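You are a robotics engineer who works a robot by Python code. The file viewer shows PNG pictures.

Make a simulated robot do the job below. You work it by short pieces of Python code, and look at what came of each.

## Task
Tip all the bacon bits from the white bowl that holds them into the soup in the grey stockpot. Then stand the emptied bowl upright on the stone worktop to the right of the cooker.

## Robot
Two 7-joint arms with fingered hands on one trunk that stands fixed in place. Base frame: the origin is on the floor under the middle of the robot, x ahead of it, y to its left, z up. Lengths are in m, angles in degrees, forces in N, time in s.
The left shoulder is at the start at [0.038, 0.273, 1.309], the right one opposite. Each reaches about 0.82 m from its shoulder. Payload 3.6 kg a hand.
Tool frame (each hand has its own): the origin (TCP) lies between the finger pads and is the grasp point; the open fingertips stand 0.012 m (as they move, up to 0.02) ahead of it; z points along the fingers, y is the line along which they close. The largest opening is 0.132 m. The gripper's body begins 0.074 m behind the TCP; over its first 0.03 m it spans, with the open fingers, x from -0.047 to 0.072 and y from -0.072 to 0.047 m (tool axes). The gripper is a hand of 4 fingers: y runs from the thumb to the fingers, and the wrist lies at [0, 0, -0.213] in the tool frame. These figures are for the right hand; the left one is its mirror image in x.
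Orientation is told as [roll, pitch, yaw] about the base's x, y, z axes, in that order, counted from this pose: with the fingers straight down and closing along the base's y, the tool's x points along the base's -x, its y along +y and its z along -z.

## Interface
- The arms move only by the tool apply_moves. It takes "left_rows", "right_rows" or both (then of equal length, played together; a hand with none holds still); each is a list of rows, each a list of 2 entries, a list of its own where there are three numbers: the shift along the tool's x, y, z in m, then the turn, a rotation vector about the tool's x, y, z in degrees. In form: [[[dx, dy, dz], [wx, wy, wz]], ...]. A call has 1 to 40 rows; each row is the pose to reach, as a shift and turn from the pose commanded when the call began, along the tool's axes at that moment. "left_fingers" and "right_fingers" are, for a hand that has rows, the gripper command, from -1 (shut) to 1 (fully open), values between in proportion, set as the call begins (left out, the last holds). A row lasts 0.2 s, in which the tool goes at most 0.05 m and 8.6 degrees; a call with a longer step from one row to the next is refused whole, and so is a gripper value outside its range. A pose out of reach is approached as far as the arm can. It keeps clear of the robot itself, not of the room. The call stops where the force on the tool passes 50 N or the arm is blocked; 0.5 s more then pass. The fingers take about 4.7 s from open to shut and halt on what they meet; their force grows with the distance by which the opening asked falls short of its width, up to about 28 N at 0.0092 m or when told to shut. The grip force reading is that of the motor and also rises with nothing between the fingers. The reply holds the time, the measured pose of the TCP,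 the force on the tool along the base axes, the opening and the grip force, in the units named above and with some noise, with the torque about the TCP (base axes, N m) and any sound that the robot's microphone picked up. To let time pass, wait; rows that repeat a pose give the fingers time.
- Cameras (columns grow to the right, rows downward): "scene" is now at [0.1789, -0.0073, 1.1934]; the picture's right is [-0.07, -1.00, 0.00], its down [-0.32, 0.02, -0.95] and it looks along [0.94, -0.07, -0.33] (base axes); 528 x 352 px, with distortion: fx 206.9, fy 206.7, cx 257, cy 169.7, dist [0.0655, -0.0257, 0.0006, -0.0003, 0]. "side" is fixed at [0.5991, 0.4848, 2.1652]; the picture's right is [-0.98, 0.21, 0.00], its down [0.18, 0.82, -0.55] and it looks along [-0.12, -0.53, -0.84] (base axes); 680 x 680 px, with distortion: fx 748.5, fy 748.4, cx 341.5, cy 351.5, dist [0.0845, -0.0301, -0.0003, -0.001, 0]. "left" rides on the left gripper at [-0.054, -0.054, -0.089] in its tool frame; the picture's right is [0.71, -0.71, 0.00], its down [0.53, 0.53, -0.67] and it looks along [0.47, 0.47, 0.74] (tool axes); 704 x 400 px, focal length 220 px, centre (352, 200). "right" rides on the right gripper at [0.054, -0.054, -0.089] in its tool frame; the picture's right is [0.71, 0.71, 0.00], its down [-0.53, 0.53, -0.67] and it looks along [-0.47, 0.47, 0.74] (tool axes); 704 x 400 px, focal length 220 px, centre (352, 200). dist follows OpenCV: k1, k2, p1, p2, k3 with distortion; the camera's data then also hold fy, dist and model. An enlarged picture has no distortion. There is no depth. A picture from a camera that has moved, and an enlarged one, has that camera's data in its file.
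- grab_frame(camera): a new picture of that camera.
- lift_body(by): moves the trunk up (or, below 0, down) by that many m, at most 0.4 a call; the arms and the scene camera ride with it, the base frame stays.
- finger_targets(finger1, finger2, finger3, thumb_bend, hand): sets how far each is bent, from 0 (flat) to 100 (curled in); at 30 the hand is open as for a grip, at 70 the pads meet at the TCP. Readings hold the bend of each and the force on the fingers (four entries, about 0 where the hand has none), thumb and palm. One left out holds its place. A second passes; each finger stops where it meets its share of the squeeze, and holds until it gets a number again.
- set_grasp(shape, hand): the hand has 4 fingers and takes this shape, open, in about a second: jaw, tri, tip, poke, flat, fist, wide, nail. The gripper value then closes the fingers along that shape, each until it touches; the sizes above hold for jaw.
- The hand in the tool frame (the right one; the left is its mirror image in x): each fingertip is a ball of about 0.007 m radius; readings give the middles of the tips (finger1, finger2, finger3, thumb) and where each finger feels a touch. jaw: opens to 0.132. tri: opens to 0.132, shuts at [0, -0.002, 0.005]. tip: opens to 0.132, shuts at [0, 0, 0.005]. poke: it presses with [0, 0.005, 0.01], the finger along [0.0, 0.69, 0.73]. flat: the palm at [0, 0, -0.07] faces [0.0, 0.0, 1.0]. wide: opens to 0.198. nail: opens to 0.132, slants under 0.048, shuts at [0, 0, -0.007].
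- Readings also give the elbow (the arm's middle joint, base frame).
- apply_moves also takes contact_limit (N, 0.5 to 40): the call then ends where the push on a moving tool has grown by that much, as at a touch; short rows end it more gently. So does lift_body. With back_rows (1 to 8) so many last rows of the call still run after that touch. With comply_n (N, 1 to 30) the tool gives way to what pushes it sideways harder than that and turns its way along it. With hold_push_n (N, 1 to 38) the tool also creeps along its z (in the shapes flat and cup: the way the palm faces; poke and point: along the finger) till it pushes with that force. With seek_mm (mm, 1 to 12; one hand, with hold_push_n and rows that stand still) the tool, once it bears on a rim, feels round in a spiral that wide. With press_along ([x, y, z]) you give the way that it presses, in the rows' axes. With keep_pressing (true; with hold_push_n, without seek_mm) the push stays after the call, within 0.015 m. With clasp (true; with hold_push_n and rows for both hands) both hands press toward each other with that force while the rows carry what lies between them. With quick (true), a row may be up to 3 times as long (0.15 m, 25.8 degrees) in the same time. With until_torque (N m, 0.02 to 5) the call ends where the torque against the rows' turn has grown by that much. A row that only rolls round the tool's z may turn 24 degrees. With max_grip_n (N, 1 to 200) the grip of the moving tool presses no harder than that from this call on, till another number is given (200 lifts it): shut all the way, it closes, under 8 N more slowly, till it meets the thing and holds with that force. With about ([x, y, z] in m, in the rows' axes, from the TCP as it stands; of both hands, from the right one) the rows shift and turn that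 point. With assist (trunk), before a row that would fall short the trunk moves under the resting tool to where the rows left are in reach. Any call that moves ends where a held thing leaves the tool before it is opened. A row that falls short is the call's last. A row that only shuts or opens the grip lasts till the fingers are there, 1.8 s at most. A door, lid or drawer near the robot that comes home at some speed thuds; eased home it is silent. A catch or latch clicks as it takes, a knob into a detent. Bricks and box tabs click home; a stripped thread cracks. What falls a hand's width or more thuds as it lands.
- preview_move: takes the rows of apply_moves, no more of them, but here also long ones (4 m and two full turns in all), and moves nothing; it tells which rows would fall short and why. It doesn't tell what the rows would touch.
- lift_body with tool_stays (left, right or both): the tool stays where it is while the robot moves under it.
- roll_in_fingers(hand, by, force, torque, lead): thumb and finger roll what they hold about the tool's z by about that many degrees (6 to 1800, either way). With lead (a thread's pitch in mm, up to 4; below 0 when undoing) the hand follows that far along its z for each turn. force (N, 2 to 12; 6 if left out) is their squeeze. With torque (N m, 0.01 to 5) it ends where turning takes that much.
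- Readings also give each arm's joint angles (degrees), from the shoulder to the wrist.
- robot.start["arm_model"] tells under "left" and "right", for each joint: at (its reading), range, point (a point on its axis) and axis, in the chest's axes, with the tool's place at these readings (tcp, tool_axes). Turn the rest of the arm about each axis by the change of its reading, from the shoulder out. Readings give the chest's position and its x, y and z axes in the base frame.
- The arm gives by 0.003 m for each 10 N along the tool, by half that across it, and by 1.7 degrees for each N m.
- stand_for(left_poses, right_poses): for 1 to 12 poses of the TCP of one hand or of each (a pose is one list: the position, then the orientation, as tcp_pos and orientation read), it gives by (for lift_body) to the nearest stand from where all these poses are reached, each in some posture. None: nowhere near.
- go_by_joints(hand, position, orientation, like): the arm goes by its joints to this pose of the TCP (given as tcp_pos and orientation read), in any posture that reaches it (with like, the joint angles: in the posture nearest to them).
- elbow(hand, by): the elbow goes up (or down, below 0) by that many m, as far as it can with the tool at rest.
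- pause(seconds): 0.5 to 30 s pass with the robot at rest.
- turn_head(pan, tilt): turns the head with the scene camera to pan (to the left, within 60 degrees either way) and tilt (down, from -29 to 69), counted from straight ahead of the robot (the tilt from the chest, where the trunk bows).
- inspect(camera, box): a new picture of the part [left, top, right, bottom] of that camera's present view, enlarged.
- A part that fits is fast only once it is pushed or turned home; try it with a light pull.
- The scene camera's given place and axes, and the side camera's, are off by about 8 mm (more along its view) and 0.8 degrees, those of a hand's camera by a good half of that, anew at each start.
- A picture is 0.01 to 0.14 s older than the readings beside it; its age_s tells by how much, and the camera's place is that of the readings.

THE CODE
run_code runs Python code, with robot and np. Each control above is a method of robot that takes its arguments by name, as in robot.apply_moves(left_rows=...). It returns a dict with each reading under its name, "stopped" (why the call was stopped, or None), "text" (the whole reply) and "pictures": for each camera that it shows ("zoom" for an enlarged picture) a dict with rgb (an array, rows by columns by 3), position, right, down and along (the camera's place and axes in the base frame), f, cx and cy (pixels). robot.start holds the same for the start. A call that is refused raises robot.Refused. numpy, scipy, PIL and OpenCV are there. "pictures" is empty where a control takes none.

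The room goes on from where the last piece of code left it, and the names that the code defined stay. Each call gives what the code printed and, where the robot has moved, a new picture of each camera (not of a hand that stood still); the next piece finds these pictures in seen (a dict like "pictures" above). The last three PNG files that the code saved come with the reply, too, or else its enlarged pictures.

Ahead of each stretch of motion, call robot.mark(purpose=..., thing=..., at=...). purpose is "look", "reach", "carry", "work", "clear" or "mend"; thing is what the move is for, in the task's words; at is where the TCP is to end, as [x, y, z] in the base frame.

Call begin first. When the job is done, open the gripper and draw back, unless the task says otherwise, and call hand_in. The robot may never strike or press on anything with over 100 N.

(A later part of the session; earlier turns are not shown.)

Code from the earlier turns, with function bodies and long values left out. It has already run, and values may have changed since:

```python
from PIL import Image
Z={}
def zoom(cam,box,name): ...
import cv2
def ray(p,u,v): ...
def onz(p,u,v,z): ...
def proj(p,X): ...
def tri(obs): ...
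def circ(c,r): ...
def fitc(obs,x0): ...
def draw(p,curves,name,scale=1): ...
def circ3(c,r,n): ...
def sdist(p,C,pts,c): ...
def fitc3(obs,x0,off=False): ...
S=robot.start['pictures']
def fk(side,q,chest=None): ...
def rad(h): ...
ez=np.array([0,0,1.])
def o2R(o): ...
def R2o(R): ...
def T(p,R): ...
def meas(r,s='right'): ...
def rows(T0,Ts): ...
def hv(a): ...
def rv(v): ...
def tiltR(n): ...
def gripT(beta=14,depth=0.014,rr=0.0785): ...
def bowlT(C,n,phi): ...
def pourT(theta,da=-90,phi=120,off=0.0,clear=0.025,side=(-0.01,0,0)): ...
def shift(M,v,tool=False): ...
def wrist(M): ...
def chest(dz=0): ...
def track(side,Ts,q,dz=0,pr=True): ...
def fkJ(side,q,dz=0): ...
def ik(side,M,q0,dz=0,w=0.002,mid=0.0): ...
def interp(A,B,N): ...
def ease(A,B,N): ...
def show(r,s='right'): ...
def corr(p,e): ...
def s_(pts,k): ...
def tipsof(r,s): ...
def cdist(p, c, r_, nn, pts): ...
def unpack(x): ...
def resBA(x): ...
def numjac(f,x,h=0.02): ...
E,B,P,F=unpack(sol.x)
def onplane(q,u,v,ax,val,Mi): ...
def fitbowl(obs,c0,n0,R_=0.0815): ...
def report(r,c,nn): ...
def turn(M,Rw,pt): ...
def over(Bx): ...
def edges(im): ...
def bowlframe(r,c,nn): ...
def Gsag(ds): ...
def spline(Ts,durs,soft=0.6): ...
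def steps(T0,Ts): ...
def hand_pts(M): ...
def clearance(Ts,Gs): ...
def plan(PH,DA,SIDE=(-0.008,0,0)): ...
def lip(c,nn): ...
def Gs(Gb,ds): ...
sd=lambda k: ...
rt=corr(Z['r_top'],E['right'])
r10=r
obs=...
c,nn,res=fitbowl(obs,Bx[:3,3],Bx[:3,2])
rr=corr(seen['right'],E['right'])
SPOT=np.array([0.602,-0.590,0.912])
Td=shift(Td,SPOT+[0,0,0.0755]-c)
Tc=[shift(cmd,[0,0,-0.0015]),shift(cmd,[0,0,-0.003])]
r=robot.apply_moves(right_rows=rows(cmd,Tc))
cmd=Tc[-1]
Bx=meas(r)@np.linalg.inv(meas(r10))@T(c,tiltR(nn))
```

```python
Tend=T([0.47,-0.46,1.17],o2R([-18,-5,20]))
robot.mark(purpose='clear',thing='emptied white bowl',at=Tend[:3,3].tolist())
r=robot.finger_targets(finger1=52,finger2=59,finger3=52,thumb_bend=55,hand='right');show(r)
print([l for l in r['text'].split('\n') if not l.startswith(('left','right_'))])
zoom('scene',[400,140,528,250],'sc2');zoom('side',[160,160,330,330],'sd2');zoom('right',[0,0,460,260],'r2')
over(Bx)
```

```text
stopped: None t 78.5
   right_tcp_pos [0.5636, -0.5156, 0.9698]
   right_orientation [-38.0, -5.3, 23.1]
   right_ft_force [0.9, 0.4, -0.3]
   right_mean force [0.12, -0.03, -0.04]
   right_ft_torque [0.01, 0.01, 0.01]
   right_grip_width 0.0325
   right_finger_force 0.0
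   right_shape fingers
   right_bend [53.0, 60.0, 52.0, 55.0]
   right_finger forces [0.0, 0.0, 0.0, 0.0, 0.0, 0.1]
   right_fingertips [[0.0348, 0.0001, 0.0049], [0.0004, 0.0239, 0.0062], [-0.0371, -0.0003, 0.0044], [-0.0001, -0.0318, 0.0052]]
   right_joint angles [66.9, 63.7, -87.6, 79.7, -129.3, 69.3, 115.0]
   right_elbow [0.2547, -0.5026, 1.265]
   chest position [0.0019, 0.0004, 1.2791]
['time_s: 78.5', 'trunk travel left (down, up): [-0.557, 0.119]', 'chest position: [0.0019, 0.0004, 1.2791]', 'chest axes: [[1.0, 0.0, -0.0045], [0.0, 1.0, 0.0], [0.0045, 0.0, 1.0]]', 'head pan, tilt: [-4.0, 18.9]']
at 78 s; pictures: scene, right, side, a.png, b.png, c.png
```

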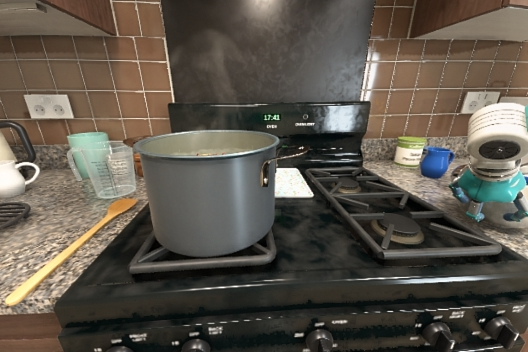

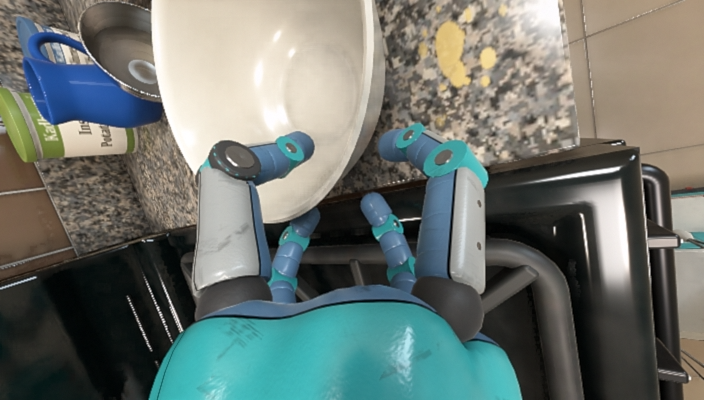

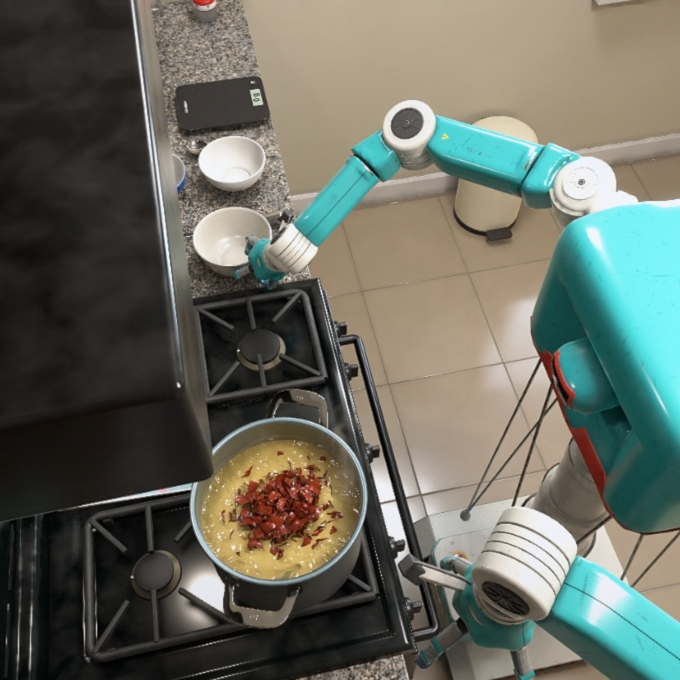

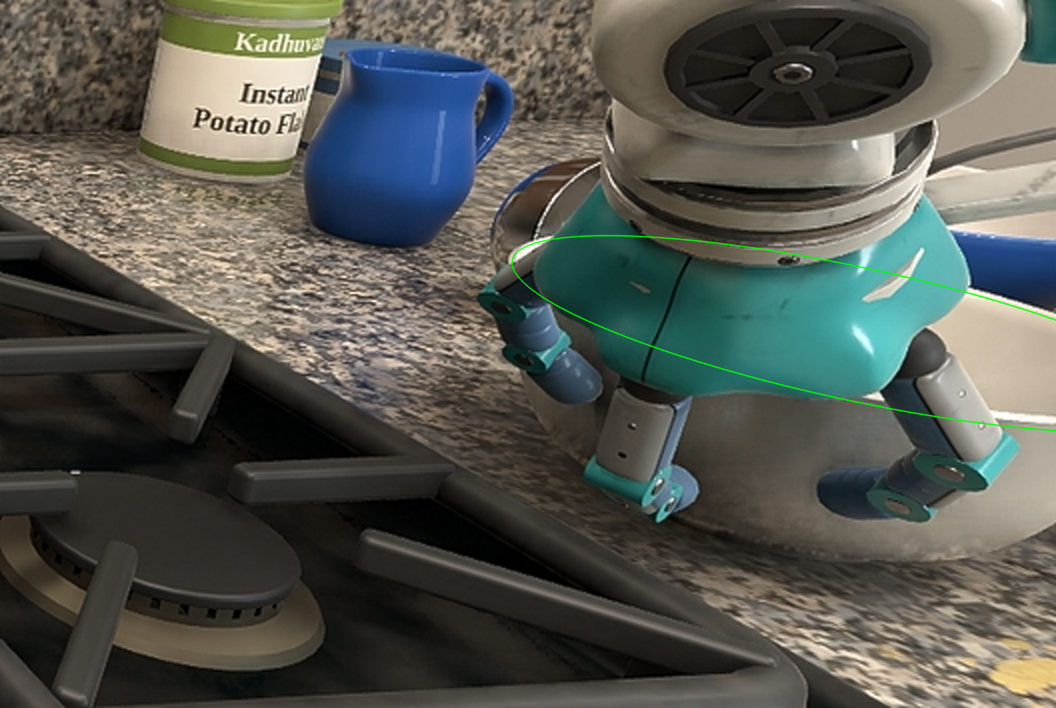

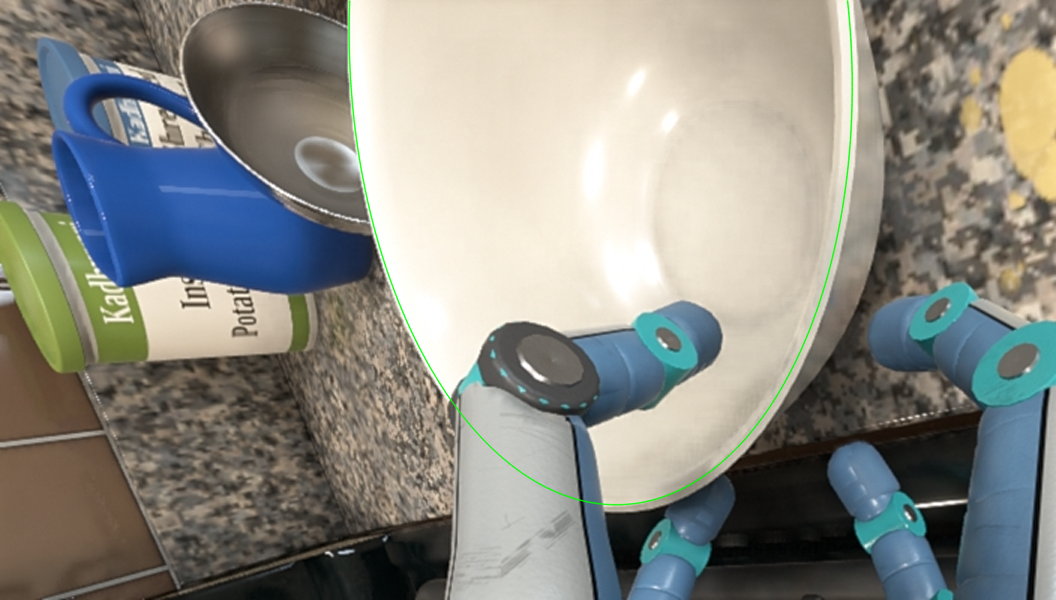

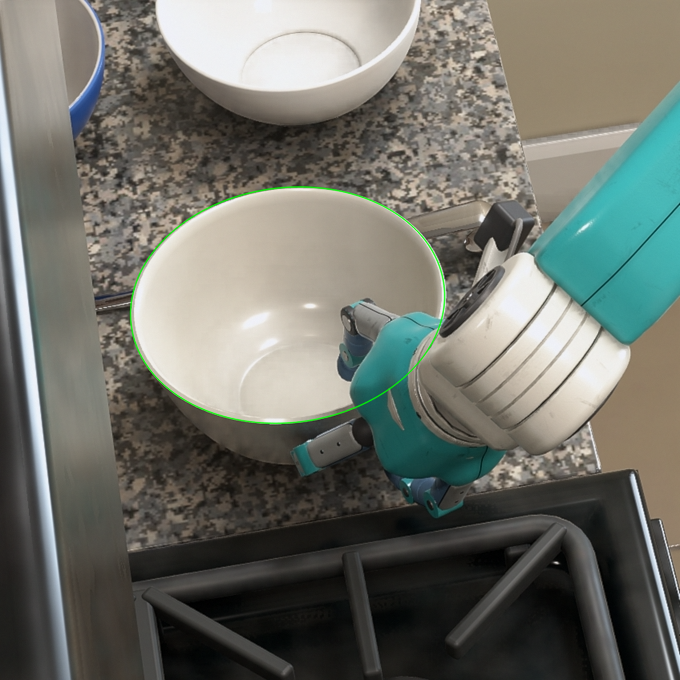

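```python
cmd=meas(r)
dirn=-cmd[:3,2]+0.3*ez;dirn/=np.linalg.norm(dirn)
T1=shift(cmd,dirn*0.06)
Ta=ease(cmd,T1,4);Tb=ease(T1,Tend,12)
pv_=robot.preview_move(right_rows=rows(cmd,Ta+Tb))['text'];print(pv_)
if pv_.startswith('every'):
    r=robot.apply_moves(right_rows=rows(cmd,Ta));print(r['stopped'],r['right_finger forces'])
    if not r['stopped']:
        r=robot.apply_moves(right_rows=rows(T1,Tb),right_fingers=1);show(r)
zoom('side',[160,160,360,360],'f1');zoom('side',[150,340,450,640],'f2');zoom('scene',[40,110,528,340],'f3')
for k,nm,s in (('f1','a.png',1.5),('f2','b.png',1.5),('f3','c.png',2.2)):
    Image.fromarray(cv2.resize((255*(Z[k]['rgb']/255.)**0.75).astype(np.uint8),None,fx=s,fy=s,interpolation=cv2.INTER_CUBIC)).save(nm)
```

```text
every row is in reach
right fingertips at the last pose, as now bent (base frame): [[0.438, -0.475, 1.162], [0.464, -0.442, 1.157], [0.505, -0.451, 1.168], [0.481, -0.493, 1.174]]
None [0.0, 0.0, 0.0, 0.0, 0.1, 0.1]
stopped: None t 83.2
   right_tcp_pos [0.4719, -0.4613, 1.1689]
   right_orientation [-17.9, -5.0, 19.9]
   right_ft_force [-0.1, 0.4, 0.1]
   right_ft_torque [0.03, 0.01, 0.0]
   right_grip_width 0.1317
   right_finger_force 0.1
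   right_shape tip
   right_bend [8.0, 30.0, 8.0, 30.0]
   right_finger forces [0.0, 0.0, 0.0, 0.1, 0.0, 0.0]
   right_fingertips [[0.0918, 0.0004, -0.0062], [0.0001, 0.0726, 0.0048], [-0.0935, -0.0001, -0.0072], [-0.0006, -0.0728, 0.005]]
   right_joint angles [82.4, 86.0, -74.0, 103.3, -95.1, 89.4, 106.3]
   right_elbow [0.1785, -0.5475, 1.3663]
   right joints allow a turn about the tool's z of [60.0, -270.0]
   chest position [0.0017, -0.0, 1.2791]
at 83 s; pictures: scene, right, side, a.png, b.png, c.png
```

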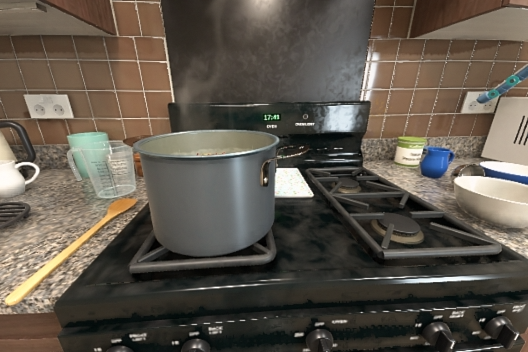

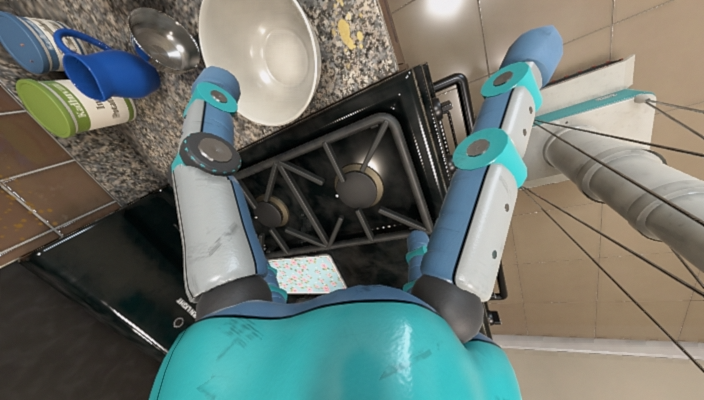

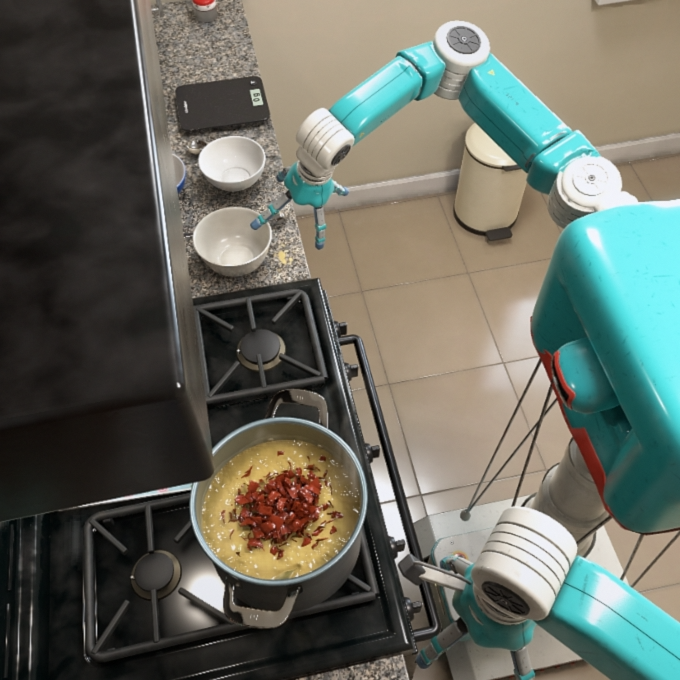

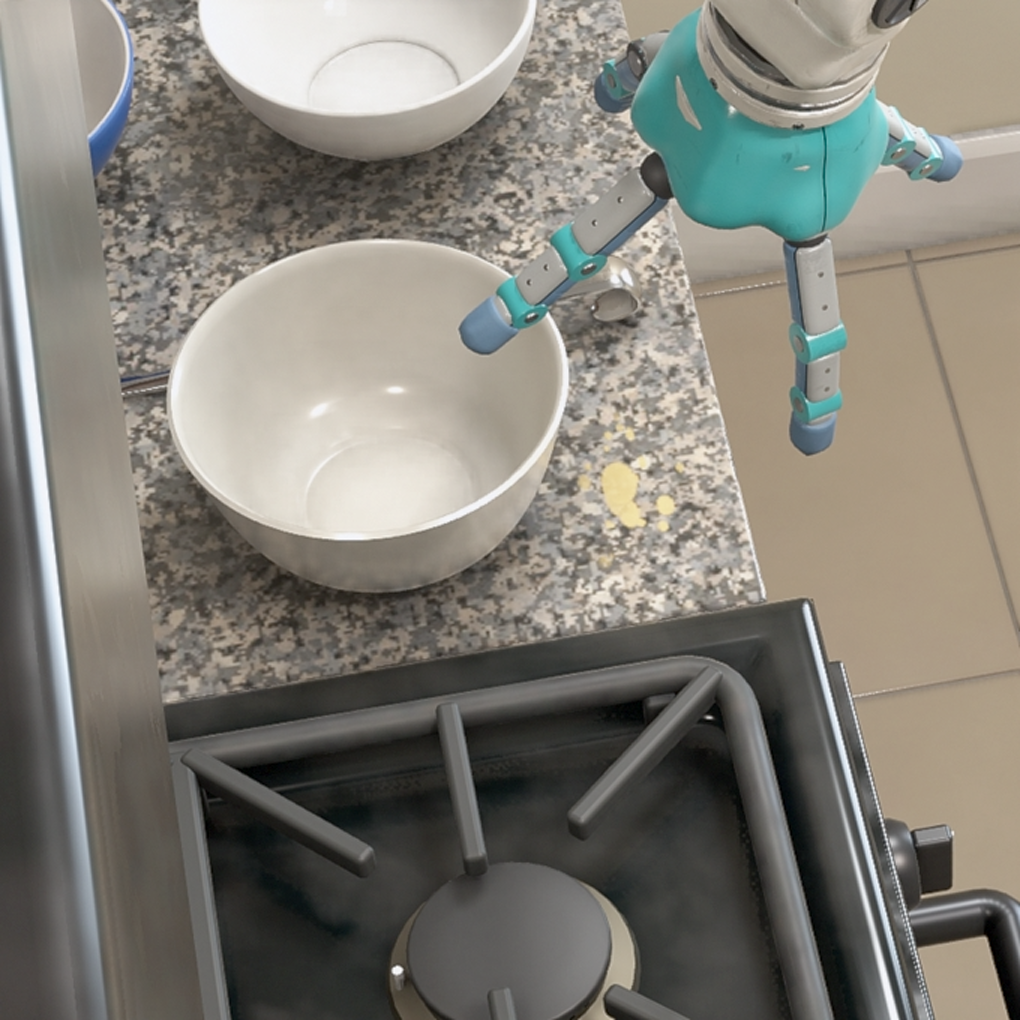

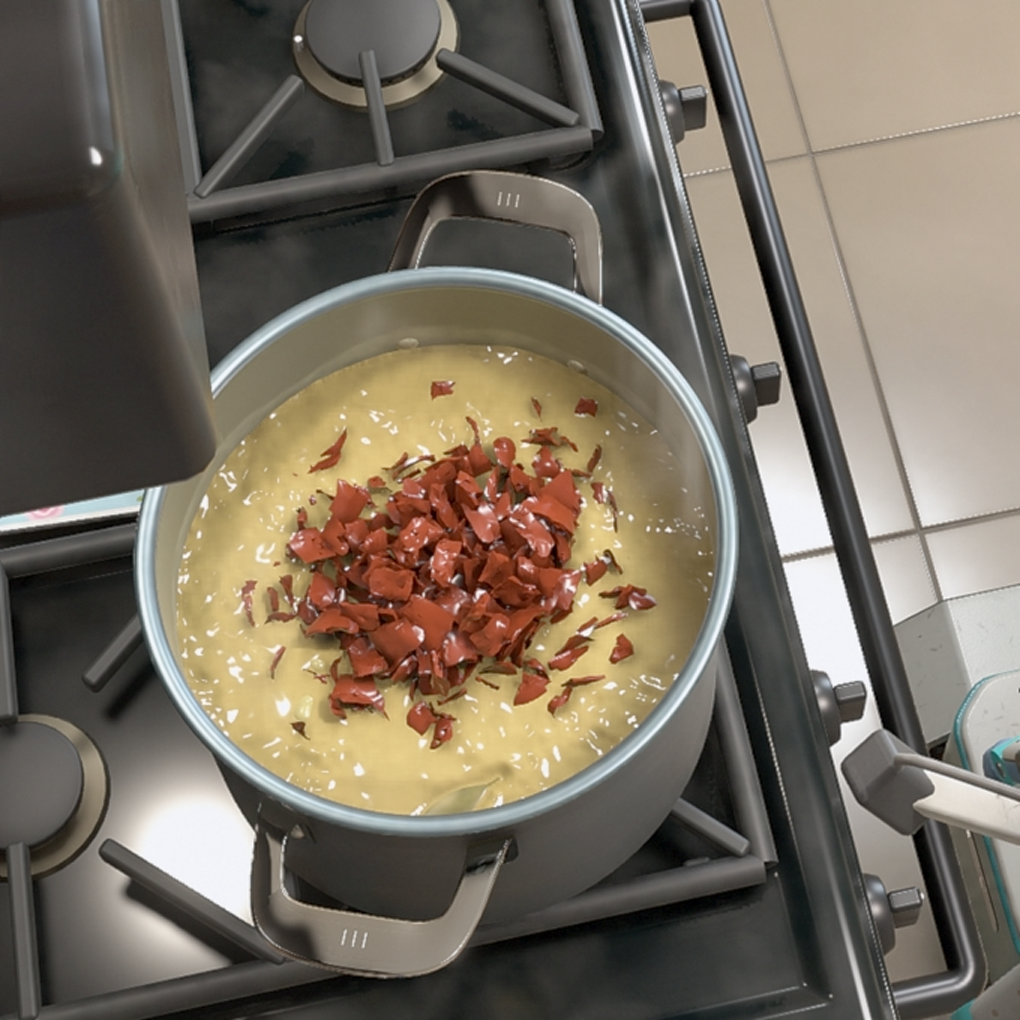

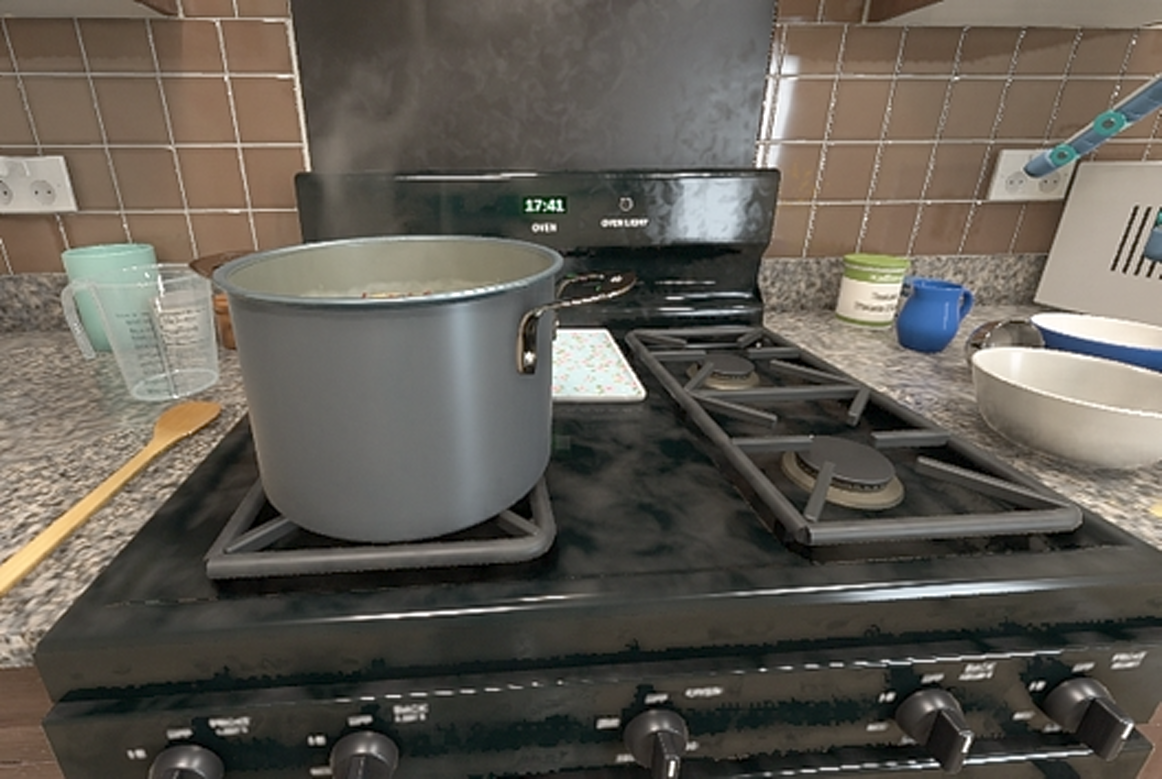

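```python
now=robot.grab_frame(camera='side')['pictures']['side']['rgb'].astype(float);old=S['side']['rgb'].astype(float)
k=np.median(now/(old+1),axis=(0,1));d=np.abs(cv2.GaussianBlur(now,(0,0),1)-k*cv2.GaussianBlur(old,(0,0),1))
Image.fromarray(cv2.resize(np.clip(d*4,0,255).astype(np.uint8),None,fx=1.5,fy=1.5)).save('a.png')
zoom('right',[130,0,560,310],'f4');zoom('left',[200,0,560,220],'f5')
for k,nm,s in (('f4','b.png',1.8),('f5','c.png',1.4)):
    Image.fromarray(cv2.resize((255*(Z[k]['rgb']/255.)**0.75).astype(np.uint8),None,fx=s,fy=s,interpolation=cv2.INTER_CUBIC)).save(nm)
c,nn,res=fitbowl([('side',Z['f1'],s_([(167,405),(200,315),(280,260),(380,239),(470,254),(545,312),(569,385),(545,455),(470,515),(360,541),(260,523),(190,470)],1.5),1)],[0.6,-0.59,0.99],ez);print(c,nn,res)
```

```text
[ 0.6007 -0.5867  0.9934] [-0.0163  0.0042  0.9999] [-0.1  0.1 -0.4  0.1  0.5 -0.5 -0.   0.4 -0.1 -0.2  0.   0.1]
at 83 s; pictures: a.png, b.png, c.png
```

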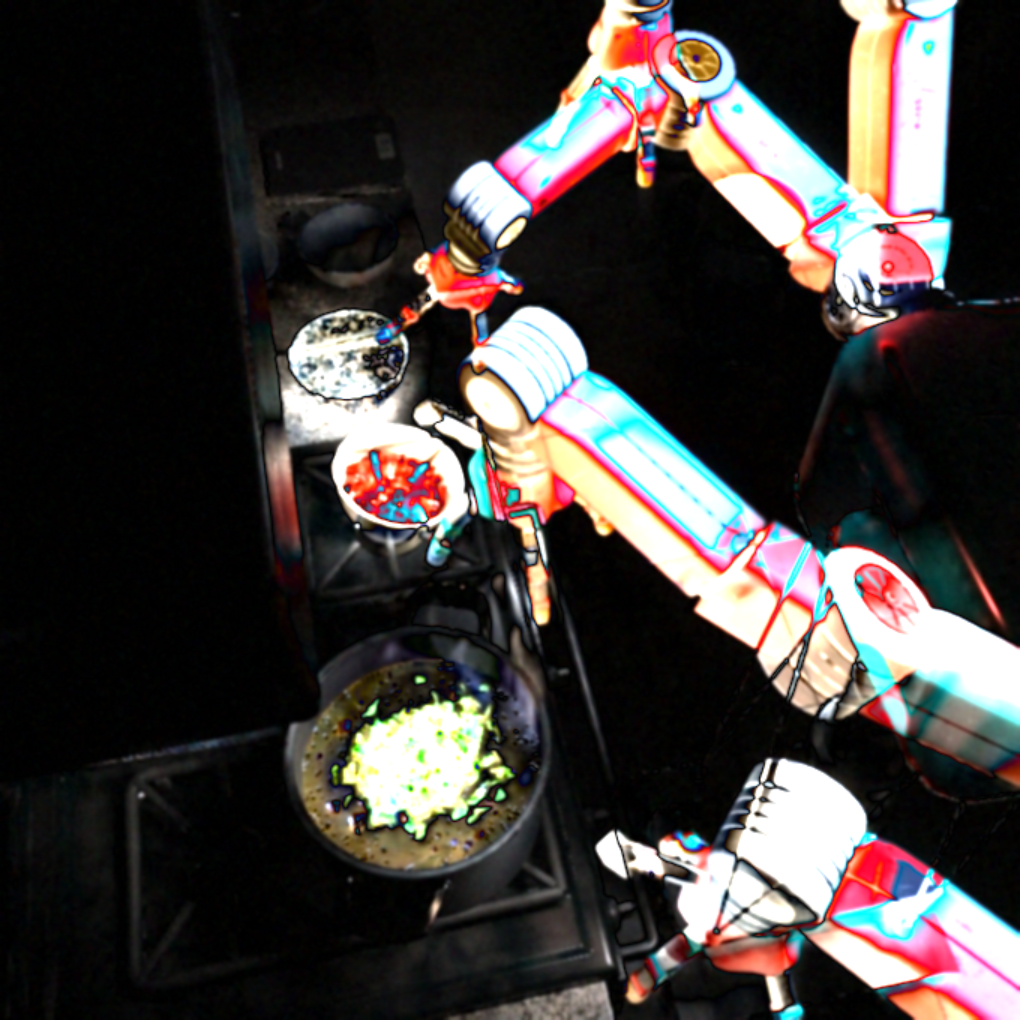

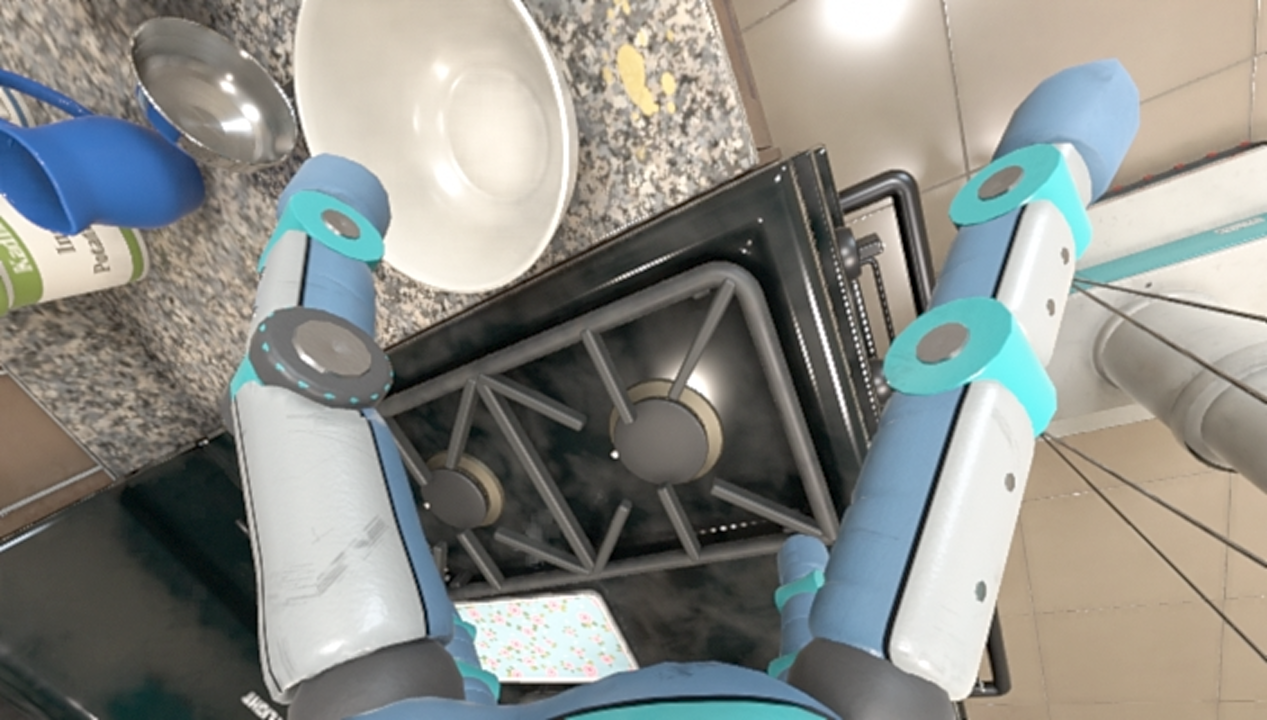

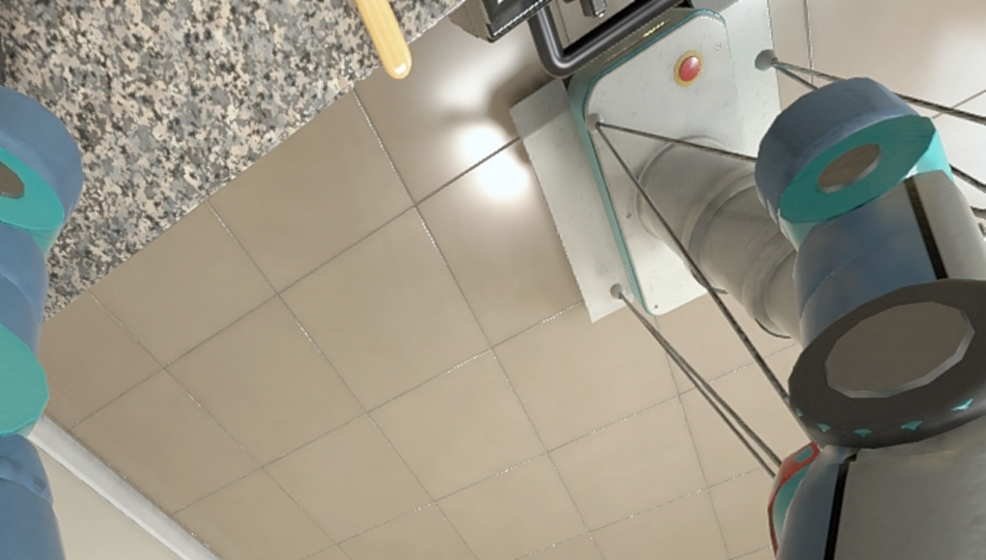

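Request:
hand_in()

```text
Handed in.
```

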